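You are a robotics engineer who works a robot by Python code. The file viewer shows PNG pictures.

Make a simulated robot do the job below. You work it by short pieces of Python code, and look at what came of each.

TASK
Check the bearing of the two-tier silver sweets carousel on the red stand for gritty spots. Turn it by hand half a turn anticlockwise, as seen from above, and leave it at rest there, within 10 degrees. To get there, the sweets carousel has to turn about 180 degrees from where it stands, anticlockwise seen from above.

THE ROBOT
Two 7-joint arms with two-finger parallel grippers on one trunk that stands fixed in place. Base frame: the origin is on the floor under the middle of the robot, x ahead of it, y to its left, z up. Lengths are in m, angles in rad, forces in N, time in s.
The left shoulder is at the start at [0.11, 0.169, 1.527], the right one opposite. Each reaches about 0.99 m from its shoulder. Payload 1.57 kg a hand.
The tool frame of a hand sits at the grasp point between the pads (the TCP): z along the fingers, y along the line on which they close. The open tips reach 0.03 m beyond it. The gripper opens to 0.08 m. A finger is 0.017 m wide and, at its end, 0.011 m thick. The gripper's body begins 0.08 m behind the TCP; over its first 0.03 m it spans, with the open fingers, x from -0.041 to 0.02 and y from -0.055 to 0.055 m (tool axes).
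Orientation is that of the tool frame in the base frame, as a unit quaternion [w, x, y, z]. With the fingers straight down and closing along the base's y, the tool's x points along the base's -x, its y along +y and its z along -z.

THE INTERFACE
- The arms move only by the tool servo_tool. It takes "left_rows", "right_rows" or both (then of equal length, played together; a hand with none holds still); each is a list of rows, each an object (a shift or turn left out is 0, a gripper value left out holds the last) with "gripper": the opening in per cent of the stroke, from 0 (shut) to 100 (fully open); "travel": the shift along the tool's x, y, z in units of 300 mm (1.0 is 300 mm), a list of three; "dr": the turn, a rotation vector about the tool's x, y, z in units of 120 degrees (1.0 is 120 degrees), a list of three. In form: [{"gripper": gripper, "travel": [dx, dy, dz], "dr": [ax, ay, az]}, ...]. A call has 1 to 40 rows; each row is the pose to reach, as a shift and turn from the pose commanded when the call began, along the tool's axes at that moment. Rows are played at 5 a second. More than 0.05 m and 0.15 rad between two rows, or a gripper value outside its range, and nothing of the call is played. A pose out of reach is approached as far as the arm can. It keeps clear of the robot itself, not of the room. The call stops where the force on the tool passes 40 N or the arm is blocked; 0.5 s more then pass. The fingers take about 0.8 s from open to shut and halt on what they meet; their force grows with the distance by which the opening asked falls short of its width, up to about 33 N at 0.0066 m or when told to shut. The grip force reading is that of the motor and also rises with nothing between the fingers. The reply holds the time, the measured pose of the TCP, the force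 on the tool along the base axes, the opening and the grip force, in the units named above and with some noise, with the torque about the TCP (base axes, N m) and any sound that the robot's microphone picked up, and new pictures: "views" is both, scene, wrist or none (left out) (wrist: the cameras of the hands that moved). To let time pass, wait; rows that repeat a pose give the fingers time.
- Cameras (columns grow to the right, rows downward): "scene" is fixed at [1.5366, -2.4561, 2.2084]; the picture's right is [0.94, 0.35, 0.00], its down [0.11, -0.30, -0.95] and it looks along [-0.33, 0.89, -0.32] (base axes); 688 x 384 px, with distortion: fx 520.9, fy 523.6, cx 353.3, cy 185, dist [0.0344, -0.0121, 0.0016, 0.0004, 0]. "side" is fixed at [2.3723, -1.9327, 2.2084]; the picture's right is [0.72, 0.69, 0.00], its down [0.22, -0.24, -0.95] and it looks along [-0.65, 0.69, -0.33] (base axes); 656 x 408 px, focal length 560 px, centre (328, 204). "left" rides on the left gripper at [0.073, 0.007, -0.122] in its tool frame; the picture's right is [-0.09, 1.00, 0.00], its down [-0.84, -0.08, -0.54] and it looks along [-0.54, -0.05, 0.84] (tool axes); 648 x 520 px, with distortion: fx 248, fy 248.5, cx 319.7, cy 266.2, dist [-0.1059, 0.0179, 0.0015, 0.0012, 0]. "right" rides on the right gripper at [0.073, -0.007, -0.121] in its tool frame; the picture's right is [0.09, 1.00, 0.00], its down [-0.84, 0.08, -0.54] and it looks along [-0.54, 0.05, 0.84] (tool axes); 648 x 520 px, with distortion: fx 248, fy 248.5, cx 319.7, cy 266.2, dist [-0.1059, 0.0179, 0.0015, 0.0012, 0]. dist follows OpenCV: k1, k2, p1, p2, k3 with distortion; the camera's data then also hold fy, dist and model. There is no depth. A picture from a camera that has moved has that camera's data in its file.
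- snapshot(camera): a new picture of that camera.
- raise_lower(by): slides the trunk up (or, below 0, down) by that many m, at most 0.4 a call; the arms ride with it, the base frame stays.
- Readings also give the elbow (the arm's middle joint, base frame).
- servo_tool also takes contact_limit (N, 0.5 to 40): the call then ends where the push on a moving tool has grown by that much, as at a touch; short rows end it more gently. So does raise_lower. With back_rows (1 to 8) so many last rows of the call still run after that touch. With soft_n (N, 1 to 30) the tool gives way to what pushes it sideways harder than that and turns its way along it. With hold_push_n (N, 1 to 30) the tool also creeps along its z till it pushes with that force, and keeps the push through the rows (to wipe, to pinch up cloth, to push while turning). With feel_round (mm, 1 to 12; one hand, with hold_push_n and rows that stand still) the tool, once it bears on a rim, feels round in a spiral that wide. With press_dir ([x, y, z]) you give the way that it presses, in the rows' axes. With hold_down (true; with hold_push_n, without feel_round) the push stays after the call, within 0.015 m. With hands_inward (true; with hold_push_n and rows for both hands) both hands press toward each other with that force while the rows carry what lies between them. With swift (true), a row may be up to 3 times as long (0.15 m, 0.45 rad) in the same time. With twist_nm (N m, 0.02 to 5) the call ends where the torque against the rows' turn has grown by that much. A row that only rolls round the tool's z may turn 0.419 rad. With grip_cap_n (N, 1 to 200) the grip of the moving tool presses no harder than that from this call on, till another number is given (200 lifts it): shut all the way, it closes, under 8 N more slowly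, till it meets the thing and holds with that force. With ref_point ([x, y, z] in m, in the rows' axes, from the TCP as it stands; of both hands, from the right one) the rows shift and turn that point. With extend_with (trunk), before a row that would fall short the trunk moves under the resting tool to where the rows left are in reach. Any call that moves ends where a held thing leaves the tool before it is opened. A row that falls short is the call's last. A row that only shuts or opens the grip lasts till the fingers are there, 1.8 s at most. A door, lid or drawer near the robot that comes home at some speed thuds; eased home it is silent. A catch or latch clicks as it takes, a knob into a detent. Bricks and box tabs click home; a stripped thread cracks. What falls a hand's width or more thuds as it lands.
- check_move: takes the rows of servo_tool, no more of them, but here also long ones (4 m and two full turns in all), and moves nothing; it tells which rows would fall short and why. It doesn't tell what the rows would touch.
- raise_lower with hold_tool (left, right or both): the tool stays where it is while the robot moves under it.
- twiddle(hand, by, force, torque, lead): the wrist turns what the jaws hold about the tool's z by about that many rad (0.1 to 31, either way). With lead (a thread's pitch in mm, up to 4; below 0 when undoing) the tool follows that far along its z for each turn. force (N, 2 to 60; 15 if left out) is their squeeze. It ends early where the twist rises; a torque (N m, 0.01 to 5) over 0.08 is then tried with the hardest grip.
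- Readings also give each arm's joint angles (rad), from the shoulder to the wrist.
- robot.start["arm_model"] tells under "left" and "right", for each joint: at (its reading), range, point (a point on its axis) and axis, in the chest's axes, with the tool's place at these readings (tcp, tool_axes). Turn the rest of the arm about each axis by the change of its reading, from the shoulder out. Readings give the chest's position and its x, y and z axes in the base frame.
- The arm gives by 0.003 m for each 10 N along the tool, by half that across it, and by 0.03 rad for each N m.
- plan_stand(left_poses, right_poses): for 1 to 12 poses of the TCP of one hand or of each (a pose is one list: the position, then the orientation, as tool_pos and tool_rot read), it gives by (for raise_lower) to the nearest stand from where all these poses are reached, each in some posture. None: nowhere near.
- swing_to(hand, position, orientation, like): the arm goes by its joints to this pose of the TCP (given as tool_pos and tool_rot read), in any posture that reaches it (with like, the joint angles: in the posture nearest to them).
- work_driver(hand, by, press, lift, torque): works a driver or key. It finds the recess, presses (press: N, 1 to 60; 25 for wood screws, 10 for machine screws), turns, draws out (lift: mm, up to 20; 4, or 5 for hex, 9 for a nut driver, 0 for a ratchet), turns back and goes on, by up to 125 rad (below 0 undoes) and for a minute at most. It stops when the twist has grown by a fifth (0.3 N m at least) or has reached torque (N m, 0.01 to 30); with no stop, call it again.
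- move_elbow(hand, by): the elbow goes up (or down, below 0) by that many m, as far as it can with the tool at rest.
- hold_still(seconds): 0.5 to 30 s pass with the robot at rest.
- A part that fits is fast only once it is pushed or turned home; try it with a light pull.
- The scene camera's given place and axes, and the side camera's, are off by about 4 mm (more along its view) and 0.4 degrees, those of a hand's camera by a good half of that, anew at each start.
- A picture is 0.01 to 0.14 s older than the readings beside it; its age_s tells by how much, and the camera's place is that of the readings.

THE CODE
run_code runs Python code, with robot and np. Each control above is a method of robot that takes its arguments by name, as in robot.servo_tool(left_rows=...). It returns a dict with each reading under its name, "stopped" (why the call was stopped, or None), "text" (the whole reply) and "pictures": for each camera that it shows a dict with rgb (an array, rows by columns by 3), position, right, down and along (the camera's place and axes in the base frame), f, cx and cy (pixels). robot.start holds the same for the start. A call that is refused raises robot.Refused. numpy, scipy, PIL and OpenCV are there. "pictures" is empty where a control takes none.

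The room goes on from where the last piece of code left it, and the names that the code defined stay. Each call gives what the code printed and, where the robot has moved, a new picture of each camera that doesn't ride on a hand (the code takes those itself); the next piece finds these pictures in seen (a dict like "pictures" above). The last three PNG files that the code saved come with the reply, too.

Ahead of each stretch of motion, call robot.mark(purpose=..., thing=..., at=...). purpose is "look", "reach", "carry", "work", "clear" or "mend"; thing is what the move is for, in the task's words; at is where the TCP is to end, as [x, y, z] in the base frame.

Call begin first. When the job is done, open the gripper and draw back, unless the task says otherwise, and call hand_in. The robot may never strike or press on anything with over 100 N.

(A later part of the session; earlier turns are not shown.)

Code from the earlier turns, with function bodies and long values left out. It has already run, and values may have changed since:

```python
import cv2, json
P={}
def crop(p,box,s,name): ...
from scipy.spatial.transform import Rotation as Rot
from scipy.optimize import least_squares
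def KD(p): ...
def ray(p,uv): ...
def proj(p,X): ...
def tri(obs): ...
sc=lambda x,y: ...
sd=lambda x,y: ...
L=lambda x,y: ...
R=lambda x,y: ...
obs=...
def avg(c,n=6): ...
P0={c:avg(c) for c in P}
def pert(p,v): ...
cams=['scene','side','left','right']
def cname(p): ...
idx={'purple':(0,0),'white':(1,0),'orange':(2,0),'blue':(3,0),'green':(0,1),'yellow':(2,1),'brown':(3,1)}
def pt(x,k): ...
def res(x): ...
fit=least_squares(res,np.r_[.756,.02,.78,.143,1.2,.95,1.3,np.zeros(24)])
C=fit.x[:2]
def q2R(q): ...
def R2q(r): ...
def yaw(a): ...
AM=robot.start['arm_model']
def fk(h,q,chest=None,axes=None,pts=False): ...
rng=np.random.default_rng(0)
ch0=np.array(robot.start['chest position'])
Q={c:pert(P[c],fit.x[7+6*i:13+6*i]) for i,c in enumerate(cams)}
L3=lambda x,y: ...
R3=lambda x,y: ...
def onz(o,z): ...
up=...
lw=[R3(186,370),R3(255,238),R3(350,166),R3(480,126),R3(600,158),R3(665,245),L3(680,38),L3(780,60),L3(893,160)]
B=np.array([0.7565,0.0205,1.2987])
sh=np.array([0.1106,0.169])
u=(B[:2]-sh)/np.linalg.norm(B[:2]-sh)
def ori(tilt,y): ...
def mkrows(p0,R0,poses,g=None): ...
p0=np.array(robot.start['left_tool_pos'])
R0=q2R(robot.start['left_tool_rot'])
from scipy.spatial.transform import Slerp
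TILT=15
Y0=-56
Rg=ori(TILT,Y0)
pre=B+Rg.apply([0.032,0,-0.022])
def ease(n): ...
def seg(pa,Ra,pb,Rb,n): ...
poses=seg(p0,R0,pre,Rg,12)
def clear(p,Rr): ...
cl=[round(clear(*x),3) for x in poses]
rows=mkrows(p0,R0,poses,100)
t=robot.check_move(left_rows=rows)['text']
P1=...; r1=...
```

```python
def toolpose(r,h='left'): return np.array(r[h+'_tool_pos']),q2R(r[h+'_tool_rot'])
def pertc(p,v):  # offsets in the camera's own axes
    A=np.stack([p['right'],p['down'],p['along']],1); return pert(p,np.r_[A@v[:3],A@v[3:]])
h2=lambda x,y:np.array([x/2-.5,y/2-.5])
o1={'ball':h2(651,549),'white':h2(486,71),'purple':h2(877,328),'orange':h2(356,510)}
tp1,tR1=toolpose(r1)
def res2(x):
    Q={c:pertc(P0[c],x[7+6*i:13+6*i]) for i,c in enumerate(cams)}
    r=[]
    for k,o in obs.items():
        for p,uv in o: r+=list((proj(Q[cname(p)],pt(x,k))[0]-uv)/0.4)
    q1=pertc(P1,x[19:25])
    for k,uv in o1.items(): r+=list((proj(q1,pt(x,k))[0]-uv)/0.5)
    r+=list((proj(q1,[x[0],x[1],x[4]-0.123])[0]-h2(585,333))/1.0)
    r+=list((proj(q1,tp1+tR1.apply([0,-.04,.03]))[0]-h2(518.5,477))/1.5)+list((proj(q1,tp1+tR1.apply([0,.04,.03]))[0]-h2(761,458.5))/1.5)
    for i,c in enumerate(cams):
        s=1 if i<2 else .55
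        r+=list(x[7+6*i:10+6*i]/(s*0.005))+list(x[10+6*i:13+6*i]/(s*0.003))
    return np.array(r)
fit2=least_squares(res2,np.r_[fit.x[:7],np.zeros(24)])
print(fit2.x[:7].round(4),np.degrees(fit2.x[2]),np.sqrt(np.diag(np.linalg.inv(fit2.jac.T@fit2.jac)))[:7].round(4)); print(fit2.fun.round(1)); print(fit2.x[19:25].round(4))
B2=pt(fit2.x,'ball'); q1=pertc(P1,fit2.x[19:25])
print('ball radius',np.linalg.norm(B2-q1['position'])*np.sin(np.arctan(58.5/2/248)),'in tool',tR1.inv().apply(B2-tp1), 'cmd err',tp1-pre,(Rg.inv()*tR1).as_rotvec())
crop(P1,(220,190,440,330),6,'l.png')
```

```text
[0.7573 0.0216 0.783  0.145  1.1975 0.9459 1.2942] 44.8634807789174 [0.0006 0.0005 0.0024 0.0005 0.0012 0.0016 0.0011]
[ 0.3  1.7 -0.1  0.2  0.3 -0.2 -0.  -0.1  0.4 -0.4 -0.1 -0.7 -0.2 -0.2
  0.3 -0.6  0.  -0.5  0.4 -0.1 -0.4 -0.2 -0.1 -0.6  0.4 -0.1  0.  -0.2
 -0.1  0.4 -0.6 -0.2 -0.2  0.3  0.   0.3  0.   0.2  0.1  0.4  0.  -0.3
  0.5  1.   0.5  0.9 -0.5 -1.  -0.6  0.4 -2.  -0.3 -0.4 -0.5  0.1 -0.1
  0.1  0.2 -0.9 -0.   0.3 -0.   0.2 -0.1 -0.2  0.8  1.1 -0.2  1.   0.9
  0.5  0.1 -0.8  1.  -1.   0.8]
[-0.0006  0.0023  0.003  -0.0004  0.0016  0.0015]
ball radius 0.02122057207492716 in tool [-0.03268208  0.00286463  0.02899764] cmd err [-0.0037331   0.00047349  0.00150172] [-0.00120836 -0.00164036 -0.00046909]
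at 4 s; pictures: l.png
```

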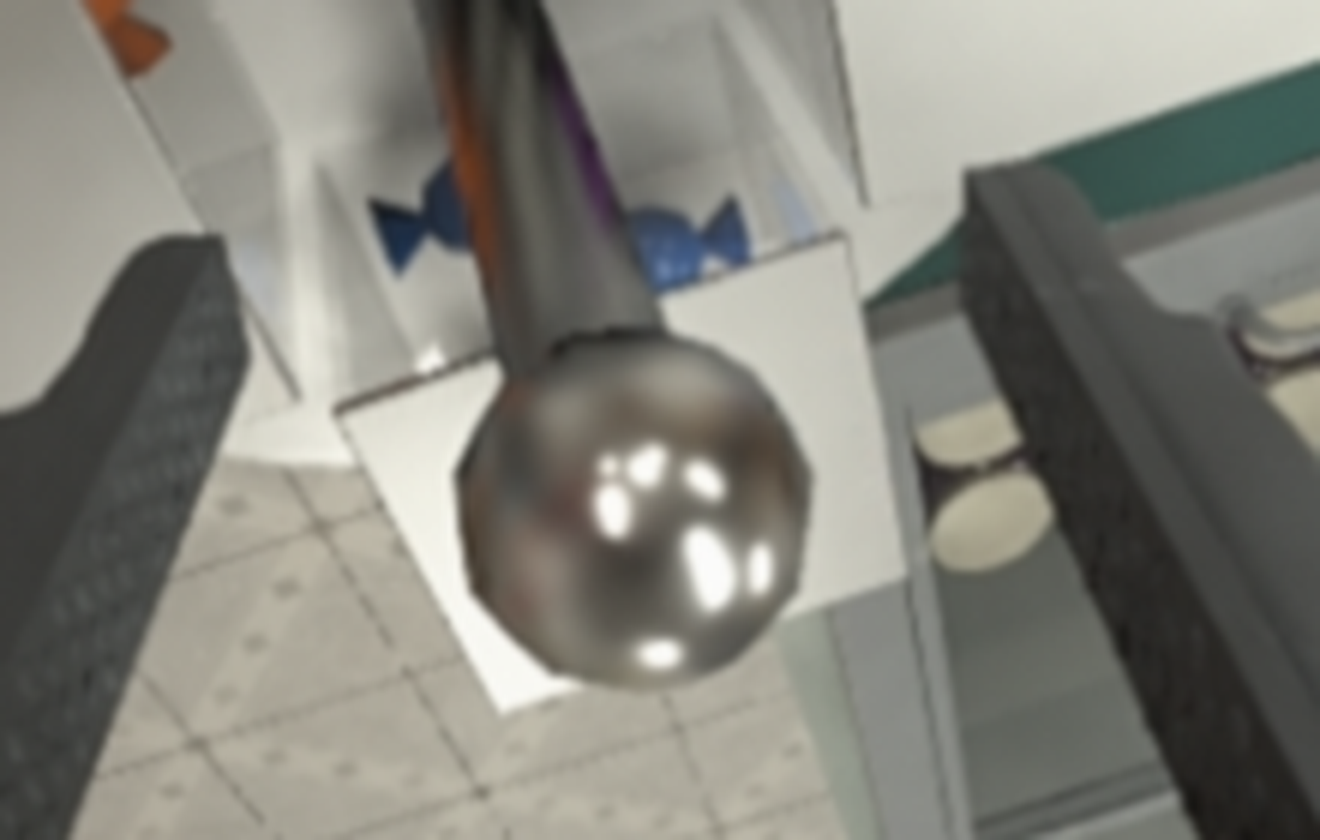

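```python
OFF=0.012
def gp(y,Bc=None):
    Rr=ori(TILT,y); return ((B2 if Bc is None else Bc)-Rr.apply([0,0,OFF]),Rr)
pg,_=gp(Y0)
t=robot.check_move(left_rows=mkrows(tp1,Rg,[gp(Y0+a) for a in (0,50,100,150,190)]))['text'];print(t)
if 'every row' in t:
    rows=mkrows(tp1,Rg,seg(tp1,Rg,pg,Rg,6))
    for r_,g in zip(rows,np.linspace(96,74,6)): r_['gripper']=float(g)
    robot.mark(purpose='reach',thing='top ball of the sweets carousel',at=pg.tolist())
    r2=robot.servo_tool(left_rows=rows); print(r2['text'])
    tp2,tR2=toolpose(r2); print('err',tp2-pg,'ball in tool',tR2.inv().apply(B2-tp2))
    P2=avg('left'); crop(P2,(0,0,648,520),2,'l.png'); print((proj(pertc(P2,fit2.x[19:25]),B2)+.5)*2)
```

```text
left hand would fall short: row 5 (row 5: joint 2, 7 at its end (1 is at the shoulder); short by 0.001 m and 0.593 rad; another posture of the arm reaches the last pose; with extend_with the robot looks for a place from which the rows are in reach)
at 4 s; pictures: scene, side
```

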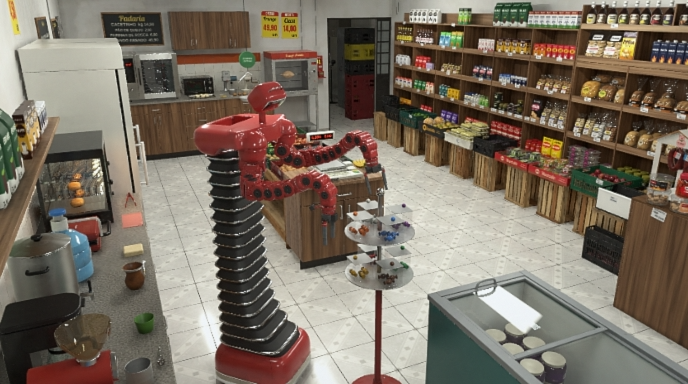

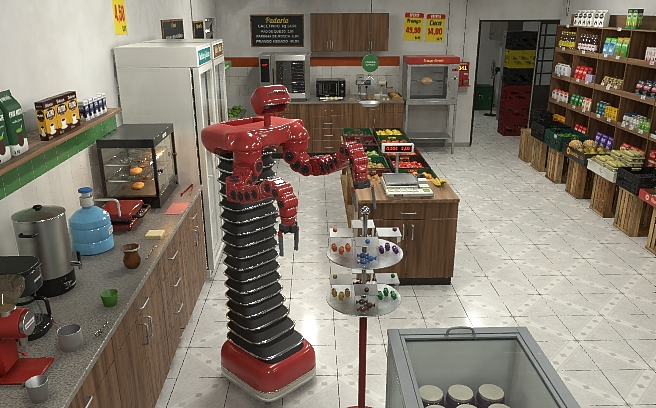

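```python
Y1=-70
def rollrows(pa,Ra,pb,degs):
    return [{'travel':(Ra.inv().apply(pb-pa)/0.3).tolist(),'dr':[0,0,-d/120]} for d in degs]
t=robot.check_move(left_rows=rollrows(tp1,Rg,pg,[Y1-Y0+a for a in (0,50,100,150,180,200)]))['text'];print(t)
if 'every row' in t:
    pg,Rg2=gp(Y1)
    rows=mkrows(tp1,Rg,seg(tp1,Rg,pg,Rg2,6))
    for r_,g in zip(rows,np.linspace(98,76,6)): r_['gripper']=float(g)
    robot.mark(purpose='reach',thing='top ball of the sweets carousel',at=pg.tolist())
    r2=robot.servo_tool(left_rows=rows); print(r2['text'])
    tp2,tR2=toolpose(r2); print('err',tp2-pg,'ball in tool',tR2.inv().apply(B2-tp2))
    P2=avg('left'); crop(P2,(0,0,648,520),2,'l.png'); print((proj(pertc(P2,fit2.x[19:25]),B2)+.5)*2)
```

```text
every row is in reach
clock: 6.3
left_tool_pos: [0.7545, 0.0223, 1.3055]
left_tool_rot: [0.123, 0.566, 0.814, 0.048]
left_force: [0.3, -0.6, 0.1]
left_wrist_torque: [0.03, -0.01, -0.02]
left_grip_width: 0.0604
left_grip_force: 0.1
left_joint angles: [0.077, 0.63, -0.192, 0.061, 0.103, -0.614, -0.873]
left_elbow: [0.5053, 0.1045, 1.4979]
right_tool_pos: [0.623, -0.3566, 1.186]
right_tool_rot: [-0.001, 0.0, 1.0, 0.001]
right_force: [0.2, 0.0, 0.2]
right_wrist_torque: [-0.02, 0.02, 0.05]
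right_grip_width: 0.0798
right_grip_force: 0.0
right_joint angles: [1.222, 0.525, -0.581, 0.126, 0.003, -0.689, -0.056]
right_elbow: [0.4255, -0.3426, 1.4076]
left joints allow a turn about the tool's z of: [2.094, -4.014]
trunk travel left (down, up): [-0.84, 0.05]
chest position: [0.0058, -0.0011, 1.4401]
chest axes: [[1.0, 0.0, -0.0034], [0.0, 1.0, 0.0009], [0.0034, -0.0009, 1.0]]
err [ 2.69196890e-04 -1.24588699e-05 -2.41595837e-04] ball in tool [ 0.00010969 -0.00020127  0.01169747]
[[636.86905183 494.82428017]]
at 6 s; pictures: scene, side, l.png
```

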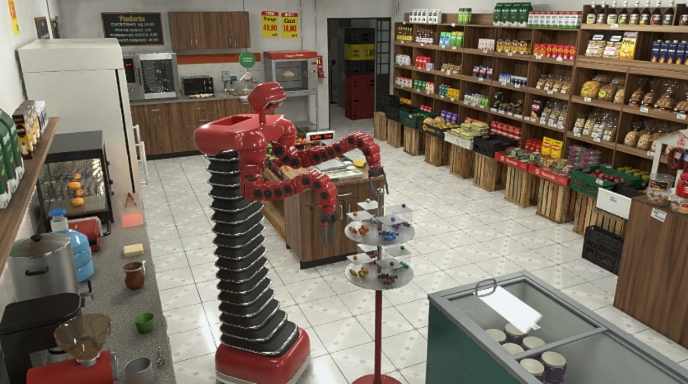

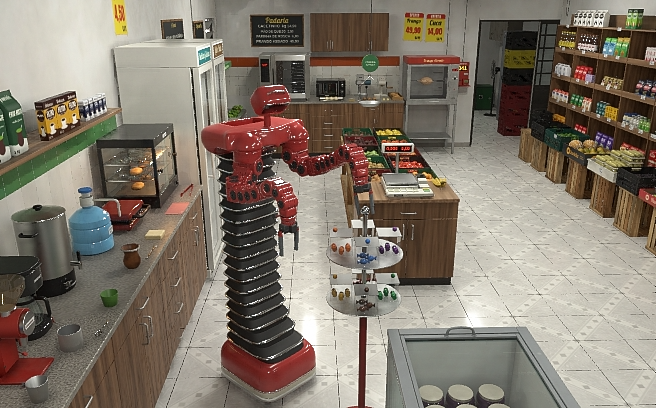

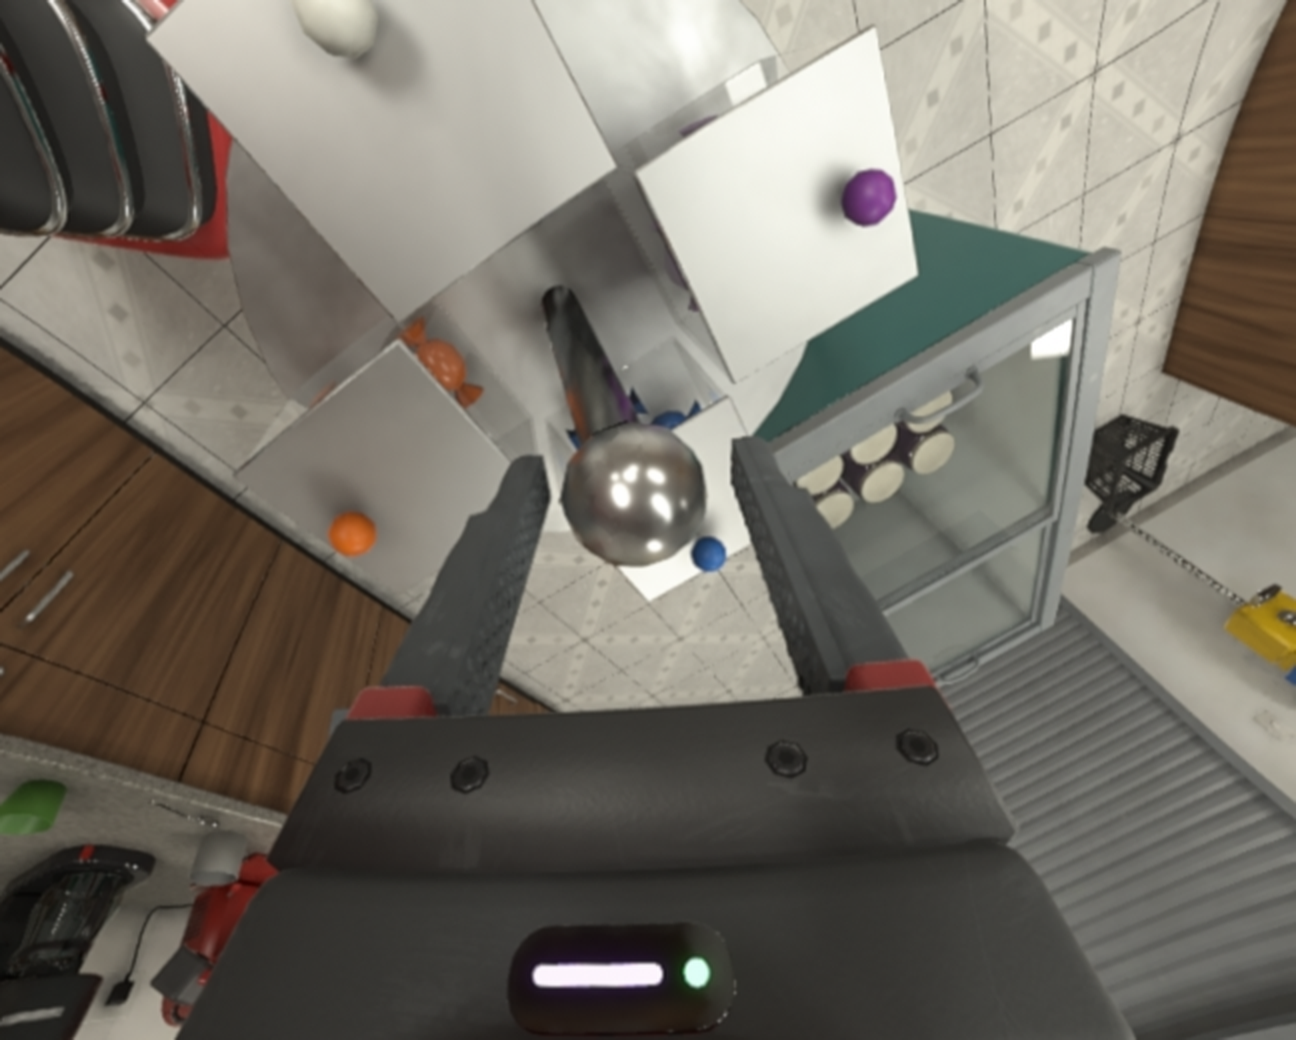

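```python
def knobs(p,show=False):
    q=pertc(p,fit2.x[19:25]); hsv=cv2.cvtColor(p['rgb'],cv2.COLOR_RGB2HSV).astype(int); H,S,V=hsv[...,0],hsv[...,1],hsv[...,2]
    M={'orange':(H>5)&(H<20)&(S>170)&(V>130),'purple':(H>135)&(H<165)&(S>100)&(V>40),'blue':(H>98)&(H<120)&(S>110)&(V>50)}
    out={}
    for k,m in M.items():
        n,lab,st,ce=cv2.connectedComponentsWithStats(m.astype(np.uint8))
        for i in range(1,n):
            if st[i,4]<80: continue
            X=onz((q,ce[i]),fit2.x[4]); d=X[:2]-B2[:2]; rr=np.linalg.norm(d)
            if abs(rr-0.145)<0.012:
                a=(np.degrees(np.arctan2(d[1],d[0])-fit2.x[2])-90*idx[k][0]+90)%360-90
                out.setdefault(k,[]).append((round(float(a),1),round(float(rr),4),int(st[i,4])))
    return out
print(knobs(P2))
robot.mark(purpose='reach',thing='top ball of the sweets carousel',at=pg.tolist())
r3=robot.servo_tool(left_rows=[{'travel':[0,-0.0007/0.3,0],'gripper':0}]*6,grip_cap_n=15); print(r3['text'])
P3=avg('left'); crop(P3,(0,0,648,520),2,'l.png'); print(knobs(P3))
```

```text
{'orange': [(-0.1, 0.1459, 331)], 'purple': [(0.2, 0.1442, 469)], 'blue': [(-0.2, 0.1439, 190)]}
clock: 8.9
left_tool_pos: [0.7544, 0.0219, 1.3055]
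left_tool_rot: [0.121, 0.568, 0.813, 0.048]
left_force: [2.3, 0.1, 2.5]
left_mean force: [1.82, 0.95, 2.4]
left_wrist_torque: [0.07, -0.1, 0.0]
left_grip_width: 0.0428
left_grip_force: 13.0
left_joint angles: [0.052, 0.628, -0.176, 0.063, 0.094, -0.618, -0.881]
left_elbow: [0.5107, 0.1019, 1.4986]
right_tool_pos: [0.623, -0.3565, 1.186]
right_tool_rot: [-0.001, 0.0, 1.0, 0.001]
right_force: [0.0, 0.1, 0.4]
right_mean force: [-0.32, 0.13, 0.01]
right_wrist_torque: [-0.02, 0.0, 0.03]
right_grip_width: 0.0798
right_grip_force: 0.1
right_joint angles: [1.22, 0.525, -0.581, 0.126, 0.003, -0.691, -0.056]
right_elbow: [0.4252, -0.3425, 1.4037]
left joints allow a turn about the tool's z of: [2.094, -4.014]
trunk travel left (down, up): [-0.84, 0.05]
chest position: [0.005, 0.0008, 1.4405]
chest axes: [[1.0, 0.0, -0.0035], [0.0, 1.0, 0.0008], [0.0035, -0.0008, 1.0]]
{'orange': [(-0.5, 0.1455, 331)], 'purple': [(0.5, 0.1439, 472)], 'blue': [(-0.5, 0.142, 166)]}
at 9 s; pictures: scene, side, l.png
```

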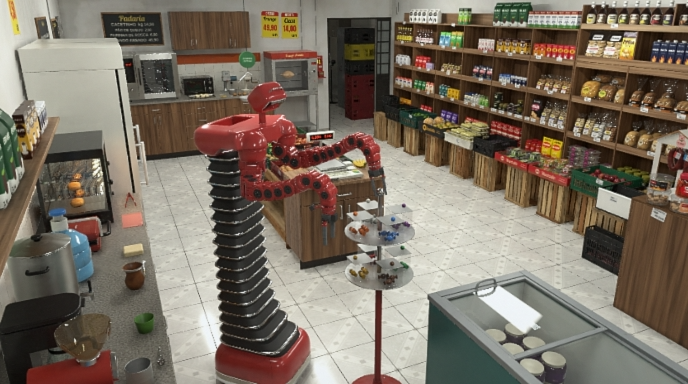

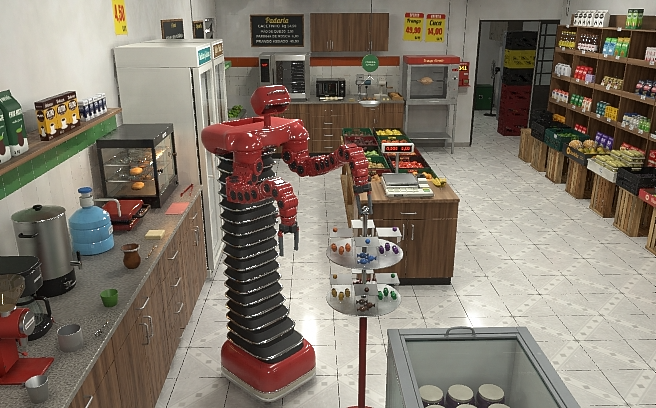

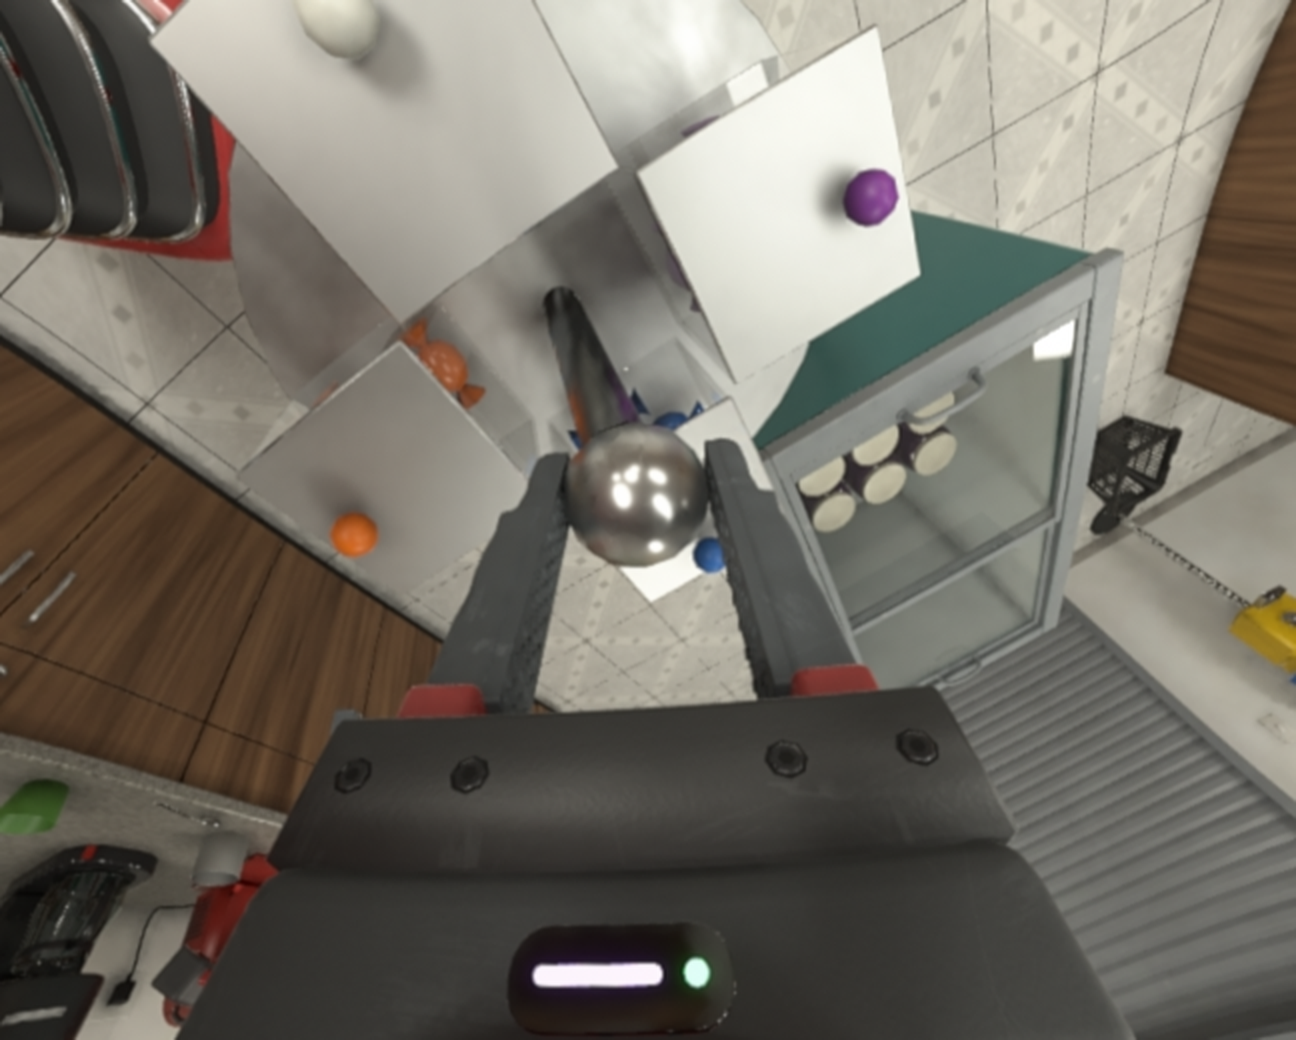

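```python
robot.mark(purpose='work',thing='sweets carousel',at=pg.tolist())
r4=robot.servo_tool(left_rows=[{'dr':[0,0,float(-45*s/120)]} for s in ease(12)],twist_nm=0.8); print(r4['text'])
P4=avg('left',3); crop(P4,(0,0,648,520),2,'l.png'); print(knobs(P4))
tp4,tR4=toolpose(r4); print(np.degrees((Rg2.inv()*tR4).as_rotvec()), tR4.inv().apply(r4['left_force']))
```

```text
clock: 11.8
left_tool_pos: [0.7528, 0.0216, 1.3055]
left_tool_rot: [0.133, 0.215, 0.968, -0.001]
left_force: [-0.1, -0.8, 1.8]
left_wrist_torque: [0.08, -0.02, -0.04]
left_grip_width: 0.0427
left_grip_force: 12.9
left_joint angles: [-0.122, 0.583, -0.066, 0.131, 0.017, -0.667, -0.171]
left_elbow: [0.5102, 0.0843, 1.4743]
right_tool_pos: [0.6219, -0.3577, 1.187]
right_tool_rot: [-0.001, 0.0, 1.0, 0.001]
right_force: [0.9, -0.5, -0.1]
right_wrist_torque: [0.02, -0.02, 0.02]
right_grip_width: 0.0798
right_grip_force: 0.1
right_joint angles: [1.222, 0.524, -0.581, 0.124, 0.003, -0.689, -0.056]
right_elbow: [0.4264, -0.3476, 1.4044]
left joints allow a turn about the tool's z of: [2.793, -3.316]
trunk travel left (down, up): [-0.84, 0.05]
chest position: [0.0061, -0.0025, 1.4411]
chest axes: [[1.0, -0.0001, -0.0035], [0.0001, 1.0, 0.0011], [0.0035, -0.0011, 1.0]]
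{'orange': [(38.9, 0.1471, 261)], 'purple': [(38.2, 0.1449, 562)], 'blue': [(37.0, 0.1476, 136)]}
[ -0.16137788  -0.23671024 -44.95501459] [-0.7090547  -0.66835541 -1.714801  ]
at 12 s; pictures: scene, side, l.png
```

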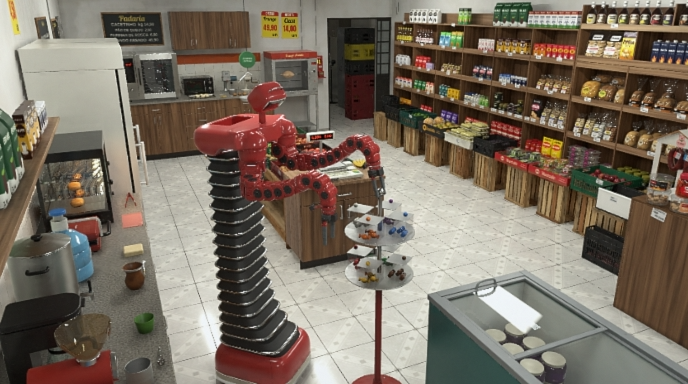

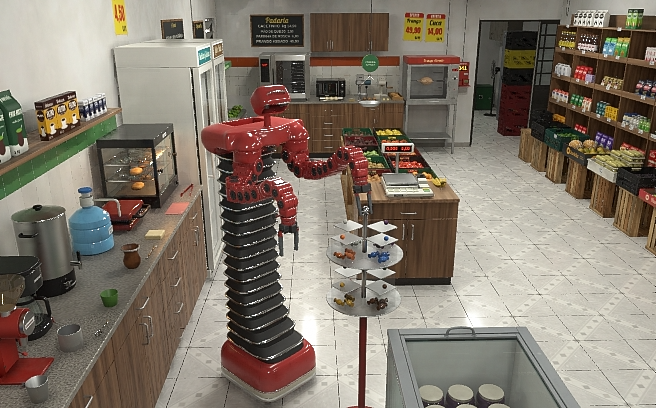

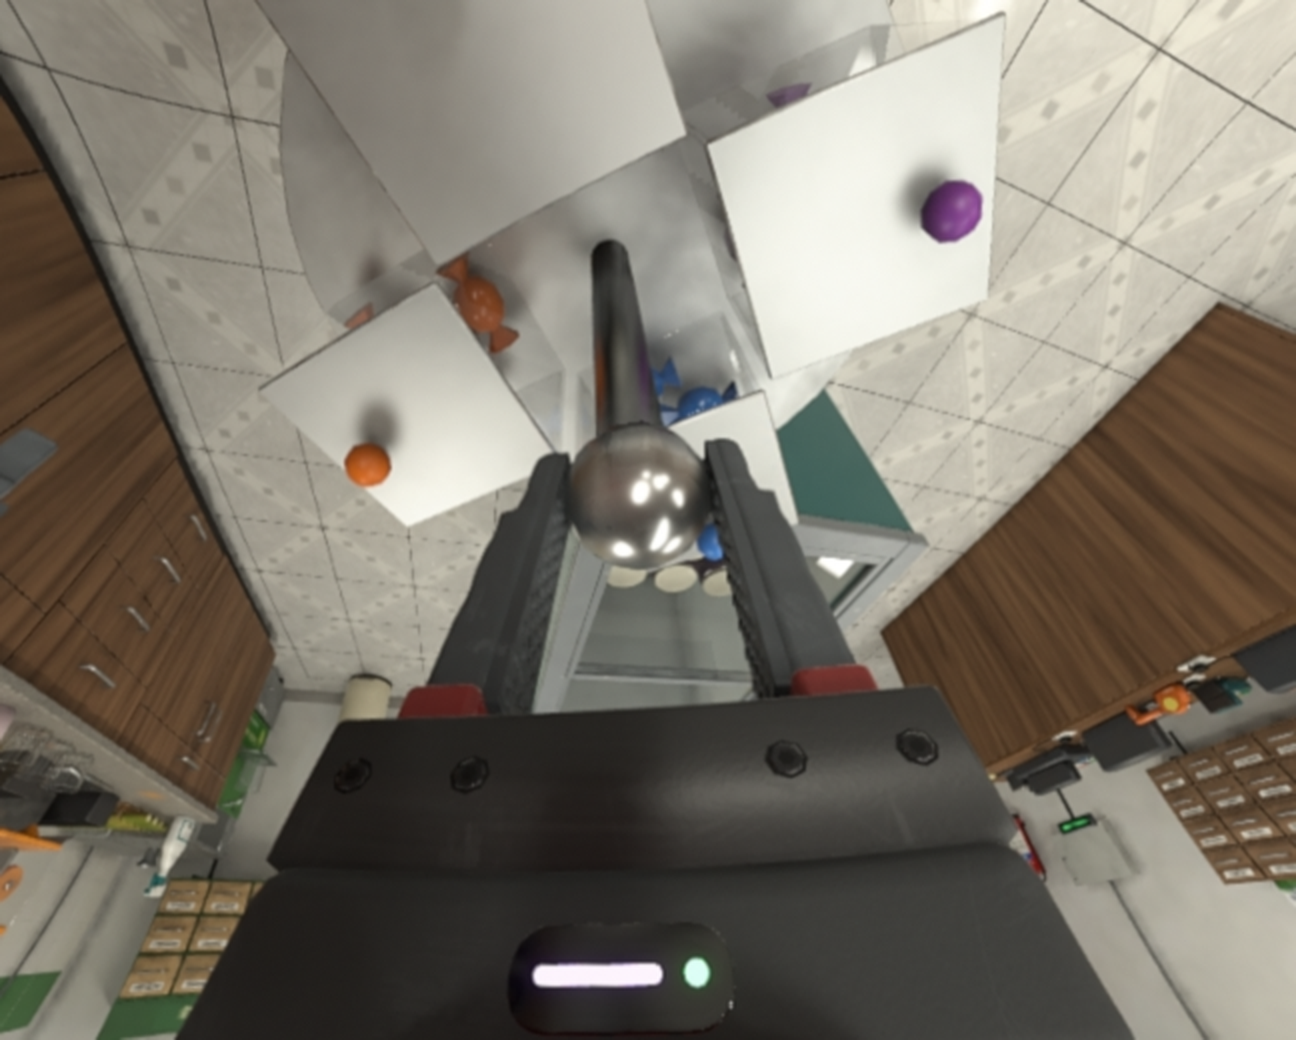

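```python
def trap(n,k):
    v=np.minimum(1,np.minimum((np.arange(n)+.5)/k,(n-np.arange(n)-.5)/k)); return np.cumsum(v)/v.sum()
rows=[{'dr':[0,0,float(-115*s/120)]} for s in trap(24,5)]
t=robot.check_move(left_rows=rows)['text'];print(t)
if 'every row' in t:
    robot.mark(purpose='work',thing='sweets carousel',at=pg.tolist())
    r5=robot.servo_tool(left_rows=rows,twist_nm=0.45); print(r5['text'])
    P5=avg('left',3); crop(P5,(0,0,648,520),2,'l.png'); print(knobs(P5))
    tp5,tR5=toolpose(r5); print(np.degrees((Rg2.inv()*tR5).as_rotvec()), tR5.inv().apply(r5['left_force']))
```

```text
every row is in reach
clock: 16.9
left_tool_pos: [0.7536, 0.022, 1.3035]
left_tool_rot: [-0.069, 0.701, -0.701, 0.111]
left_force: [-2.9, -0.2, -0.5]
left_wrist_torque: [0.09, 0.1, 0.0]
left_grip_width: 0.0432
left_grip_force: 16.3
left_joint angles: [-0.438, 0.602, 0.138, 0.101, -0.051, -0.646, 1.709]
left_elbow: [0.5037, 0.0654, 1.484]
right_tool_pos: [0.6216, -0.3566, 1.1878]
right_tool_rot: [-0.001, 0.0, 1.0, 0.001]
right_force: [-0.3, -0.8, 0.6]
right_wrist_torque: [-0.01, 0.0, 0.0]
right_grip_width: 0.0798
right_grip_force: 0.1
right_joint angles: [1.222, 0.525, -0.581, 0.126, 0.003, -0.689, -0.056]
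right_elbow: [0.4257, -0.3484, 1.4046]
left joints allow a turn about the tool's z of: [4.887, -1.222]
trunk travel left (down, up): [-0.84, 0.05]
chest position: [0.0037, -0.0012, 1.4399]
chest axes: [[1.0, -0.0001, -0.0029], [0.0001, 1.0, 0.0008], [0.0029, -0.0008, 1.0]]
{'orange': [(143.3, 0.148, 219)], 'purple': [(142.5, 0.1431, 590)], 'blue': [(141.7, 0.1456, 210)]}
[ 7.43872165e-02 -3.30209446e-04 -1.60006333e+02] [ 0.19212829  2.93373591 -0.23723472]
at 17 s; pictures: scene, side, l.png
```

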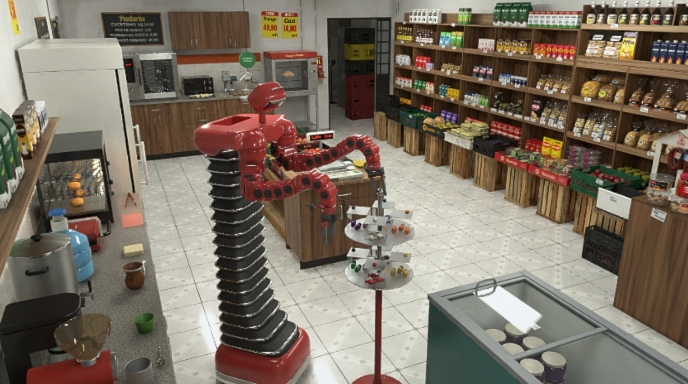

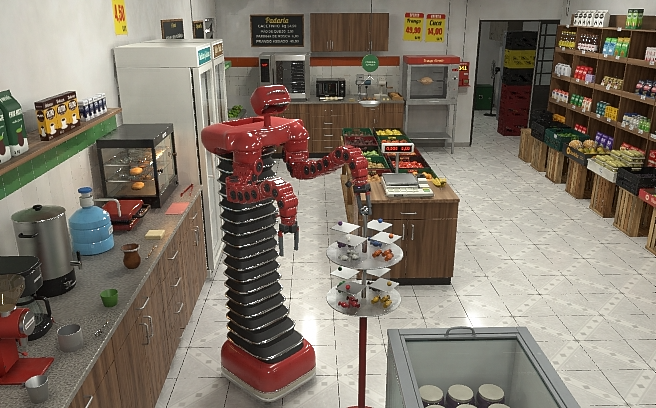

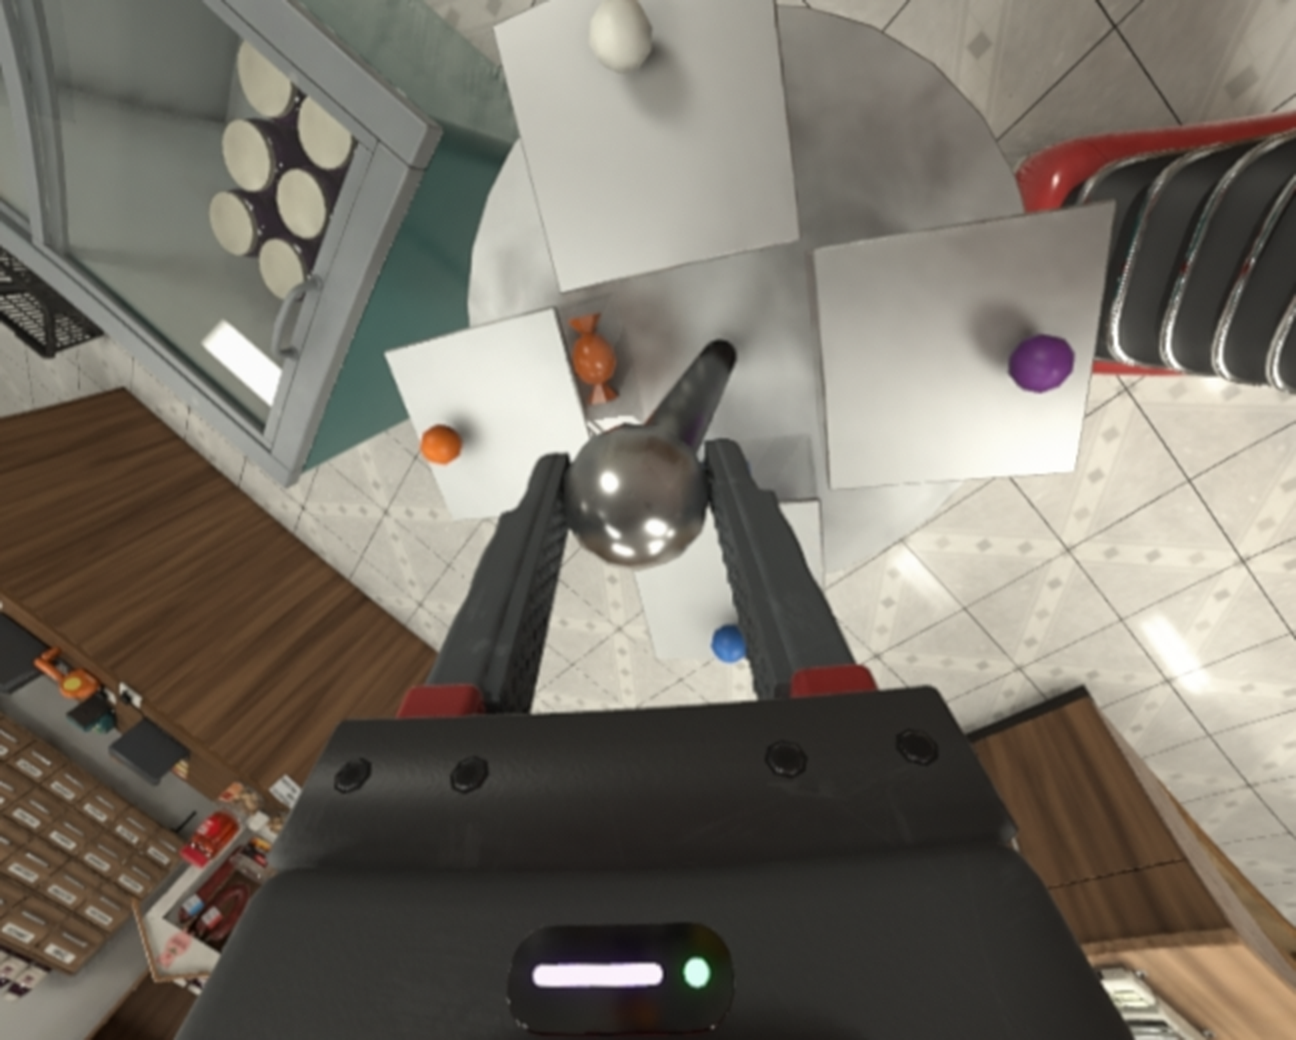

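```python
rows=[{'dr':[0,0,float(-42*s/120)]} for s in ease(12)]
t=robot.check_move(left_rows=rows)['text'];print(t)
if 'every row' in t:
    robot.mark(purpose='work',thing='sweets carousel',at=pg.tolist())
    r6=robot.servo_tool(left_rows=rows,twist_nm=0.45); print(r6['text'])
    P6=avg('left',3); crop(P6,(0,0,648,520),2,'l.png'); print(knobs(P6))
    tp6,tR6=toolpose(r6); print(np.degrees((Rg2.inv()*tR6).as_rotvec()), tR6.inv().apply(r6['left_force']),tR6.as_matrix().round(2))
```

```text
every row is in reach
clock: 19.6
left_tool_pos: [0.7533, 0.0211, 1.3027]
left_tool_rot: [-0.03, 0.907, -0.401, 0.128]
left_force: [-5.0, -0.2, -0.6]
left_wrist_torque: [0.25, -0.15, 0.01]
left_grip_width: 0.0429
left_grip_force: 17.2
left_joint angles: [-0.515, 0.62, 0.183, 0.075, -0.093, -0.623, 2.417]
left_elbow: [0.4993, 0.0533, 1.4905]
right_tool_pos: [0.6219, -0.3568, 1.1874]
right_tool_rot: [-0.001, 0.0, 1.0, 0.001]
right_force: [0.5, 0.6, 0.1]
right_wrist_torque: [-0.01, 0.01, 0.03]
right_grip_width: 0.0798
right_grip_force: 0.0
right_joint angles: [1.218, 0.525, -0.579, 0.124, 0.005, -0.689, -0.056]
right_elbow: [0.4257, -0.3484, 1.4046]
left joints allow a turn about the tool's z of: [5.585, -0.524]
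trunk travel left (down, up): [-0.84, 0.05]
chest position: [0.004, -0.0014, 1.4413]
chest axes: [[1.0, 0.0, -0.0028], [0.0, 1.0, 0.0013], [0.0028, -0.0013, 1.0]]
{'orange': [(184.4, 0.1462, 230)], 'purple': [(183.1, 0.1442, 485)], 'blue': [(183.4, 0.146, 236)]}
[  0.51125242   0.67408748 157.77856386] [-3.20732622  3.82557403 -0.69140571] [[ 0.65 -0.72  0.26]
 [-0.73 -0.68 -0.05]
 [ 0.21 -0.16 -0.97]]
at 20 s; pictures: scene, side, l.png
```

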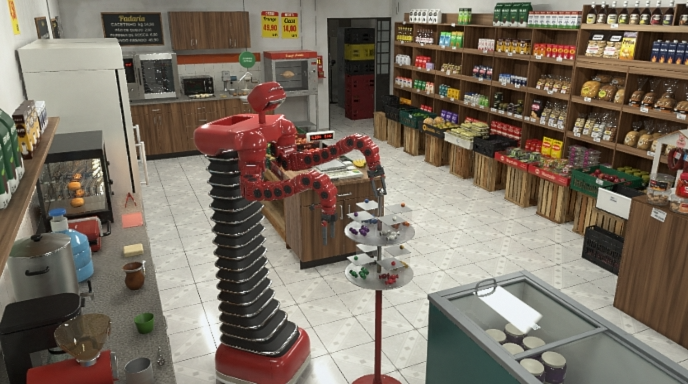

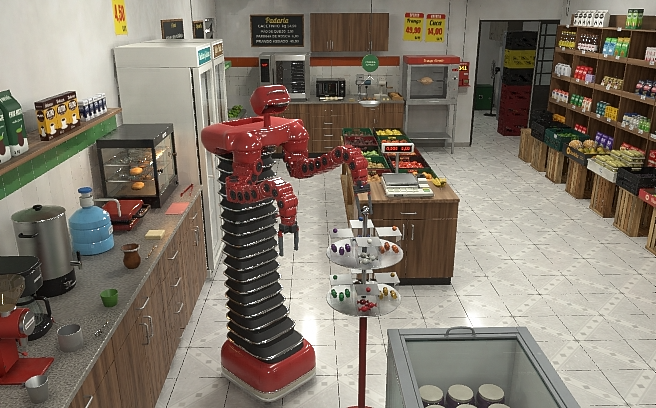

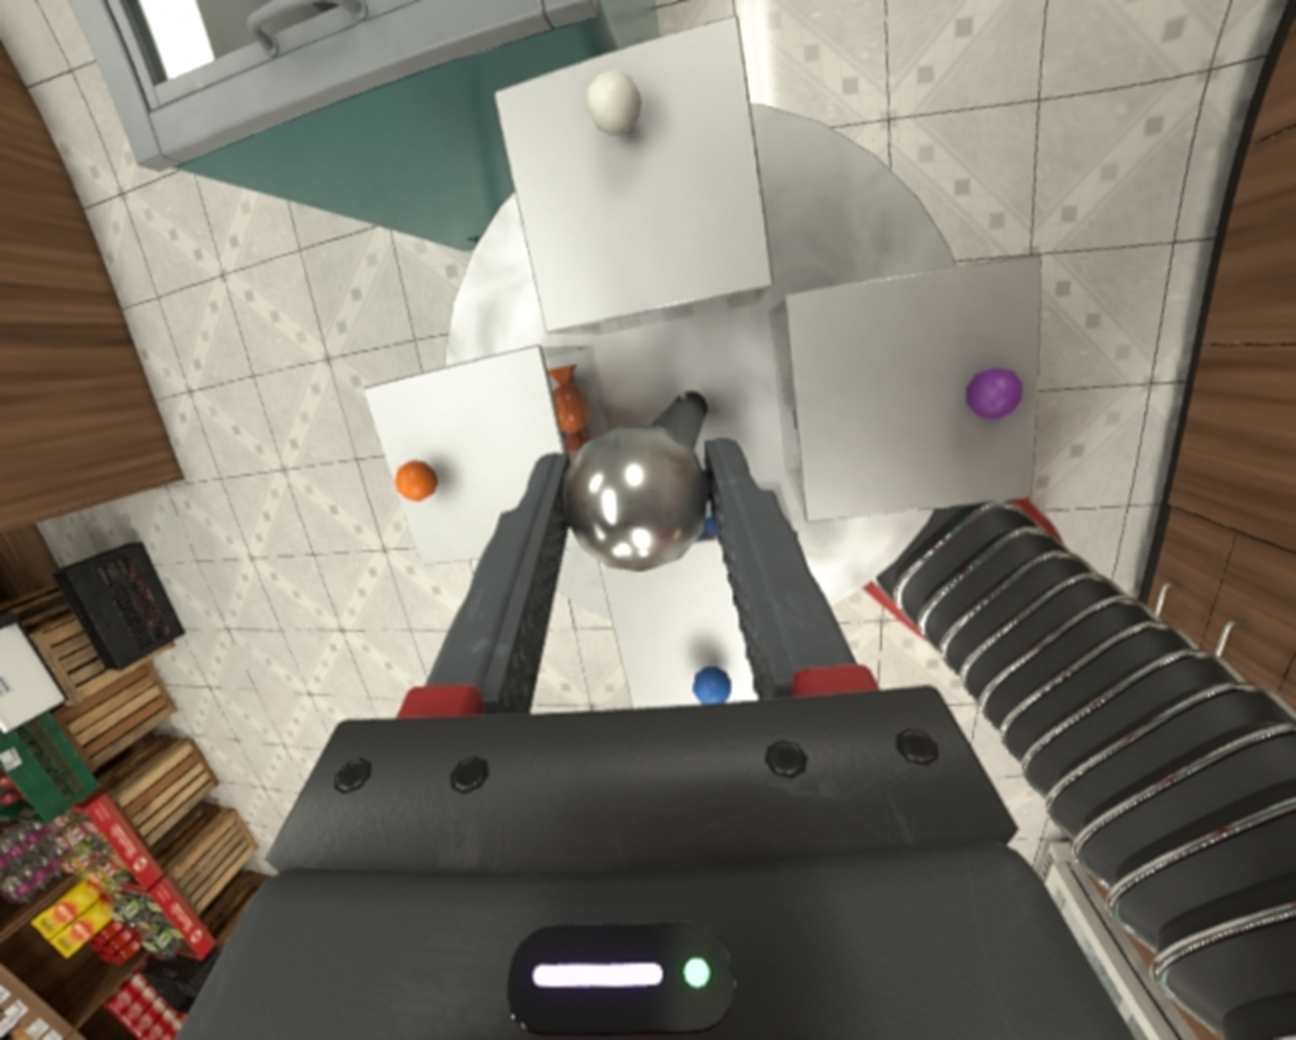

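```python
pend=np.array([0.645,0.145,1.345]); Rend=Rot.from_rotvec(np.radians(5)*np.array([u[1],-u[0],0]))*tR6
poses=seg(tp6,tR6,pend,Rend,10); B=B2
print([round(float(clear(*x)),3) for x in poses])
rows=mkrows(tp6,tR6,poses,100)
t=robot.check_move(left_rows=rows)['text'];print(t)
if 'every row' in t:
    robot.mark(purpose='clear',thing='sweets carousel',at=pend.tolist())
    r7=robot.servo_tool(left_rows=[{'gripper':100}],views='wrist'); k=knobs(r7['pictures']['left']); print(r7['left_grip_width'],r7['left_force'],k)
    ang=np.mean([v[0][0] for v in k.values()])
    if abs(ang-180)<6.5 and r7['left_grip_width']>0.07:
        r8=robot.servo_tool(left_rows=rows); print(r8['text'])
    P8=avg('left',3); crop(P8,(0,0,648,520),2,'l.png'); print(knobs(P8))
```

```text
[0.013, 0.016, 0.023, 0.036, 0.055, 0.075, 0.096, 0.113, 0.125, 0.13]
left hand would fall short: row 7, 8, 9, 10 (row 7: joint 2, 3, 6 at its end (1 is at the shoulder); short by 0.006 m and 0.0 rad; no clear posture reaches the last pose from here; it does with the tool turned by [-0.157, 0.192, -0.07] rad about the base axes; with extend_with the robot looks for a place from which the rows are in reach)
at 20 s; pictures: scene, side
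```

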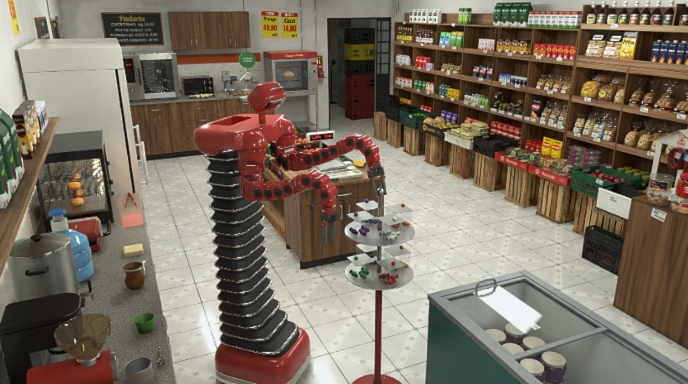

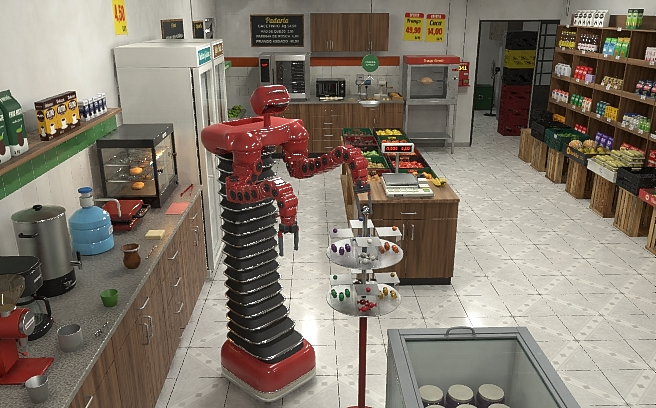

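```python
for pe in ([0.645,0.145,1.32],[0.65,0.20,1.32],[0.66,0.20,1.335],[0.68,0.2,1.35]):
  for ex in (0,5,10,15):
    Re=Rot.from_rotvec(np.radians(ex)*np.array([u[1],-u[0],0]))*tR6
    ps=seg(tp6,tR6,np.array(pe),Re,10)
    print(pe,ex,round(min(clear(*x) for x in seg(tp6,tR6,np.array(pe),Re,40)),3),robot.check_move(left_rows=mkrows(tp6,tR6,ps,100))['text'][:110])
```

```text
[0.645, 0.145, 1.32] 0 0.012 left hand would fall short: row 8, 9, 10 (row 8: joint 2, 3, 6 at its end (1 is at the shoulder); short by 0.0
[0.645, 0.145, 1.32] 5 0.012 left hand would fall short: row 7, 8, 9, 10 (row 7: joint 3, 6 at its end (1 is at the shoulder); short by 0.0
[0.645, 0.145, 1.32] 10 0.012 left hand would fall short: row 6, 7, 8, 9, 10 (row 6: joint 3, 6 at its end (1 is at the shoulder); short by 
[0.645, 0.145, 1.32] 15 0.012 left hand would fall short: row 6, 7, 8, 9, 10 (row 6: joint 3, 6 at its end (1 is at the shoulder); short by 
[0.65, 0.2, 1.32] 0 0.012 left hand would fall short: row 9, 10 (row 9: joint 3, 6 at its end (1 is at the shoulder); short by 0.008 m a
[0.65, 0.2, 1.32] 5 0.012 left hand would fall short: row 7, 8, 9, 10 (row 7: joint 3, 6 at its end (1 is at the shoulder); short by 0.0
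[0.65, 0.2, 1.32] 10 0.012 left hand would fall short: row 6, 7, 8, 9, 10 (row 6: joint 3, 6 at its end (1 is at the shoulder); short by 
[0.65, 0.2, 1.32] 15 0.012 left hand would fall short: row 6, 7, 8, 9, 10 (row 6: joint 3, 6 at its end (1 is at the shoulder); short by 
[0.66, 0.2, 1.335] 0 0.012 every row is in reach
[0.66, 0.2, 1.335] 5 0.012 left hand would fall short: row 9, 10 (row 9: joint 3, 6 at its end (1 is at the shoulder); short by 0.014 m a
[0.66, 0.2, 1.335] 10 0.012 left hand would fall short: row 7, 8, 9, 10 (row 7: joint 3, 6 at its end (1 is at the shoulder); short by 0.0
[0.66, 0.2, 1.335] 15 0.012 left hand would fall short: row 6, 7, 8, 9, 10 (row 6: joint 3, 6 at its end (1 is at the shoulder); short by 
[0.68, 0.2, 1.35] 0 0.012 every row is in reach
[0.68, 0.2, 1.35] 5 0.012 every row is in reach
[0.68, 0.2, 1.35] 10 0.012 every row is in reach
[0.68, 0.2, 1.35] 15 0.011 left hand would fall short: row 7, 8, 9, 10 (row 7: joint 3, 6 at its end (1 is at the shoulder); short by 0.0
at 20 s; pictures: scene, side
```

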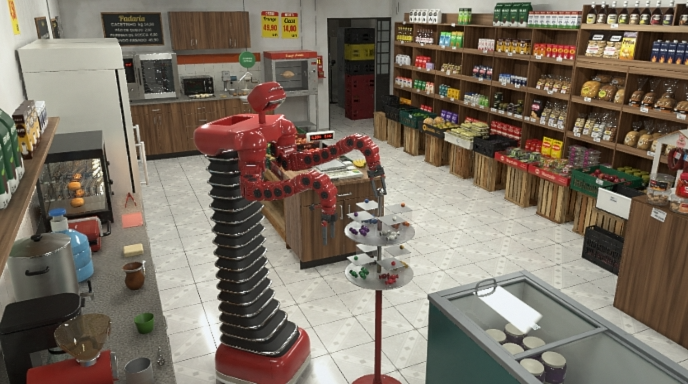

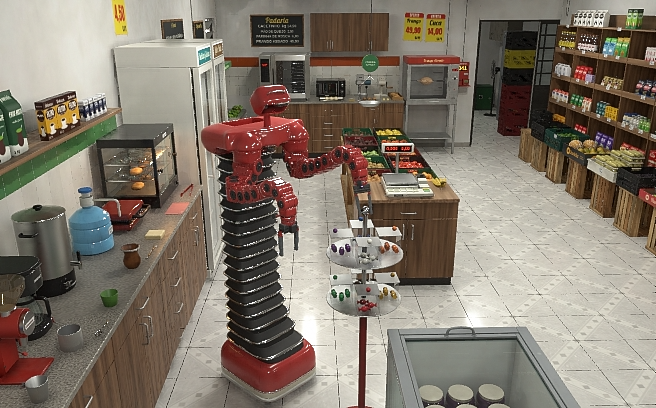

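```python
pend=np.array([0.68,0.21,1.35]); ctrl=tp6+np.array([-0.055,0.06,0.025])
poses=[((1-s)**2*tp6+2*s*(1-s)*ctrl+s*s*pend,tR6) for s in ease(10)]
print([round(float(clear(*x)),3) for x in poses])
rows=mkrows(tp6,tR6,poses,100)
t=robot.check_move(left_rows=rows)['text'];print(t)
if 'every row' in t:
    robot.mark(purpose='clear',thing='sweets carousel',at=pend.tolist())
    r7=robot.servo_tool(left_rows=[{'gripper':100}],views='wrist'); k=knobs(r7['pictures']['left']); print(r7['left_grip_width'],r7['left_force'],k)
    ang=np.mean([v[0][0] for v in k.values()])
    if abs(ang-180)<6.5 and r7['left_grip_width']>0.07:
        r8=robot.servo_tool(left_rows=rows); print(r8['text'])
    P8=avg('left',3); crop(P8,(0,0,648,520),2,'l.png'); print(knobs(P8))
```

```text
[0.013, 0.017, 0.022, 0.034, 0.055, 0.08, 0.106, 0.13, 0.148, 0.154]
every row is in reach
0.08 [0.8, -0.2, 0.1] {'orange': [(183.9, 0.1473, 230)], 'purple': [(183.7, 0.1429, 487)], 'blue': [(182.9, 0.1446, 235)]}
clock: 24.7
left_tool_pos: [0.6836, 0.2115, 1.3517]
left_tool_rot: [-0.025, 0.906, -0.403, 0.13]
left_force: [0.2, -0.1, 1.6]
left_wrist_torque: [0.02, -0.04, -0.01]
left_grip_width: 0.08
left_grip_force: 0.0
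left_joint angles: [0.967, 0.648, -0.503, 0.152, 0.412, -0.689, 2.608]
left_elbow: [0.4467, 0.2817, 1.5125]
right_tool_pos: [0.6227, -0.3565, 1.1873]
right_tool_rot: [-0.001, 0.0, 1.0, 0.001]
right_force: [-0.4, 0.4, 0.4]
right_wrist_torque: [0.02, 0.01, 0.04]
right_grip_width: 0.0798
right_grip_force: 0.1
right_joint angles: [1.23, 0.531, -0.585, 0.117, 0.023, -0.681, -0.051]
right_elbow: [0.4274, -0.3477, 1.4083]
left joints allow a turn about the tool's z of: [5.585, -0.349]
trunk travel left (down, up): [-0.84, 0.05]
chest position: [0.0037, -0.0004, 1.4429]
chest axes: [[1.0, 0.0, -0.0031], [0.0, 1.0, 0.0003], [0.0031, -0.0003, 1.0]]
{'orange': [(184.3, 0.1464, 318)], 'blue': [(183.5, 0.146, 348)]}
at 25 s; pictures: scene, side, l.png
```

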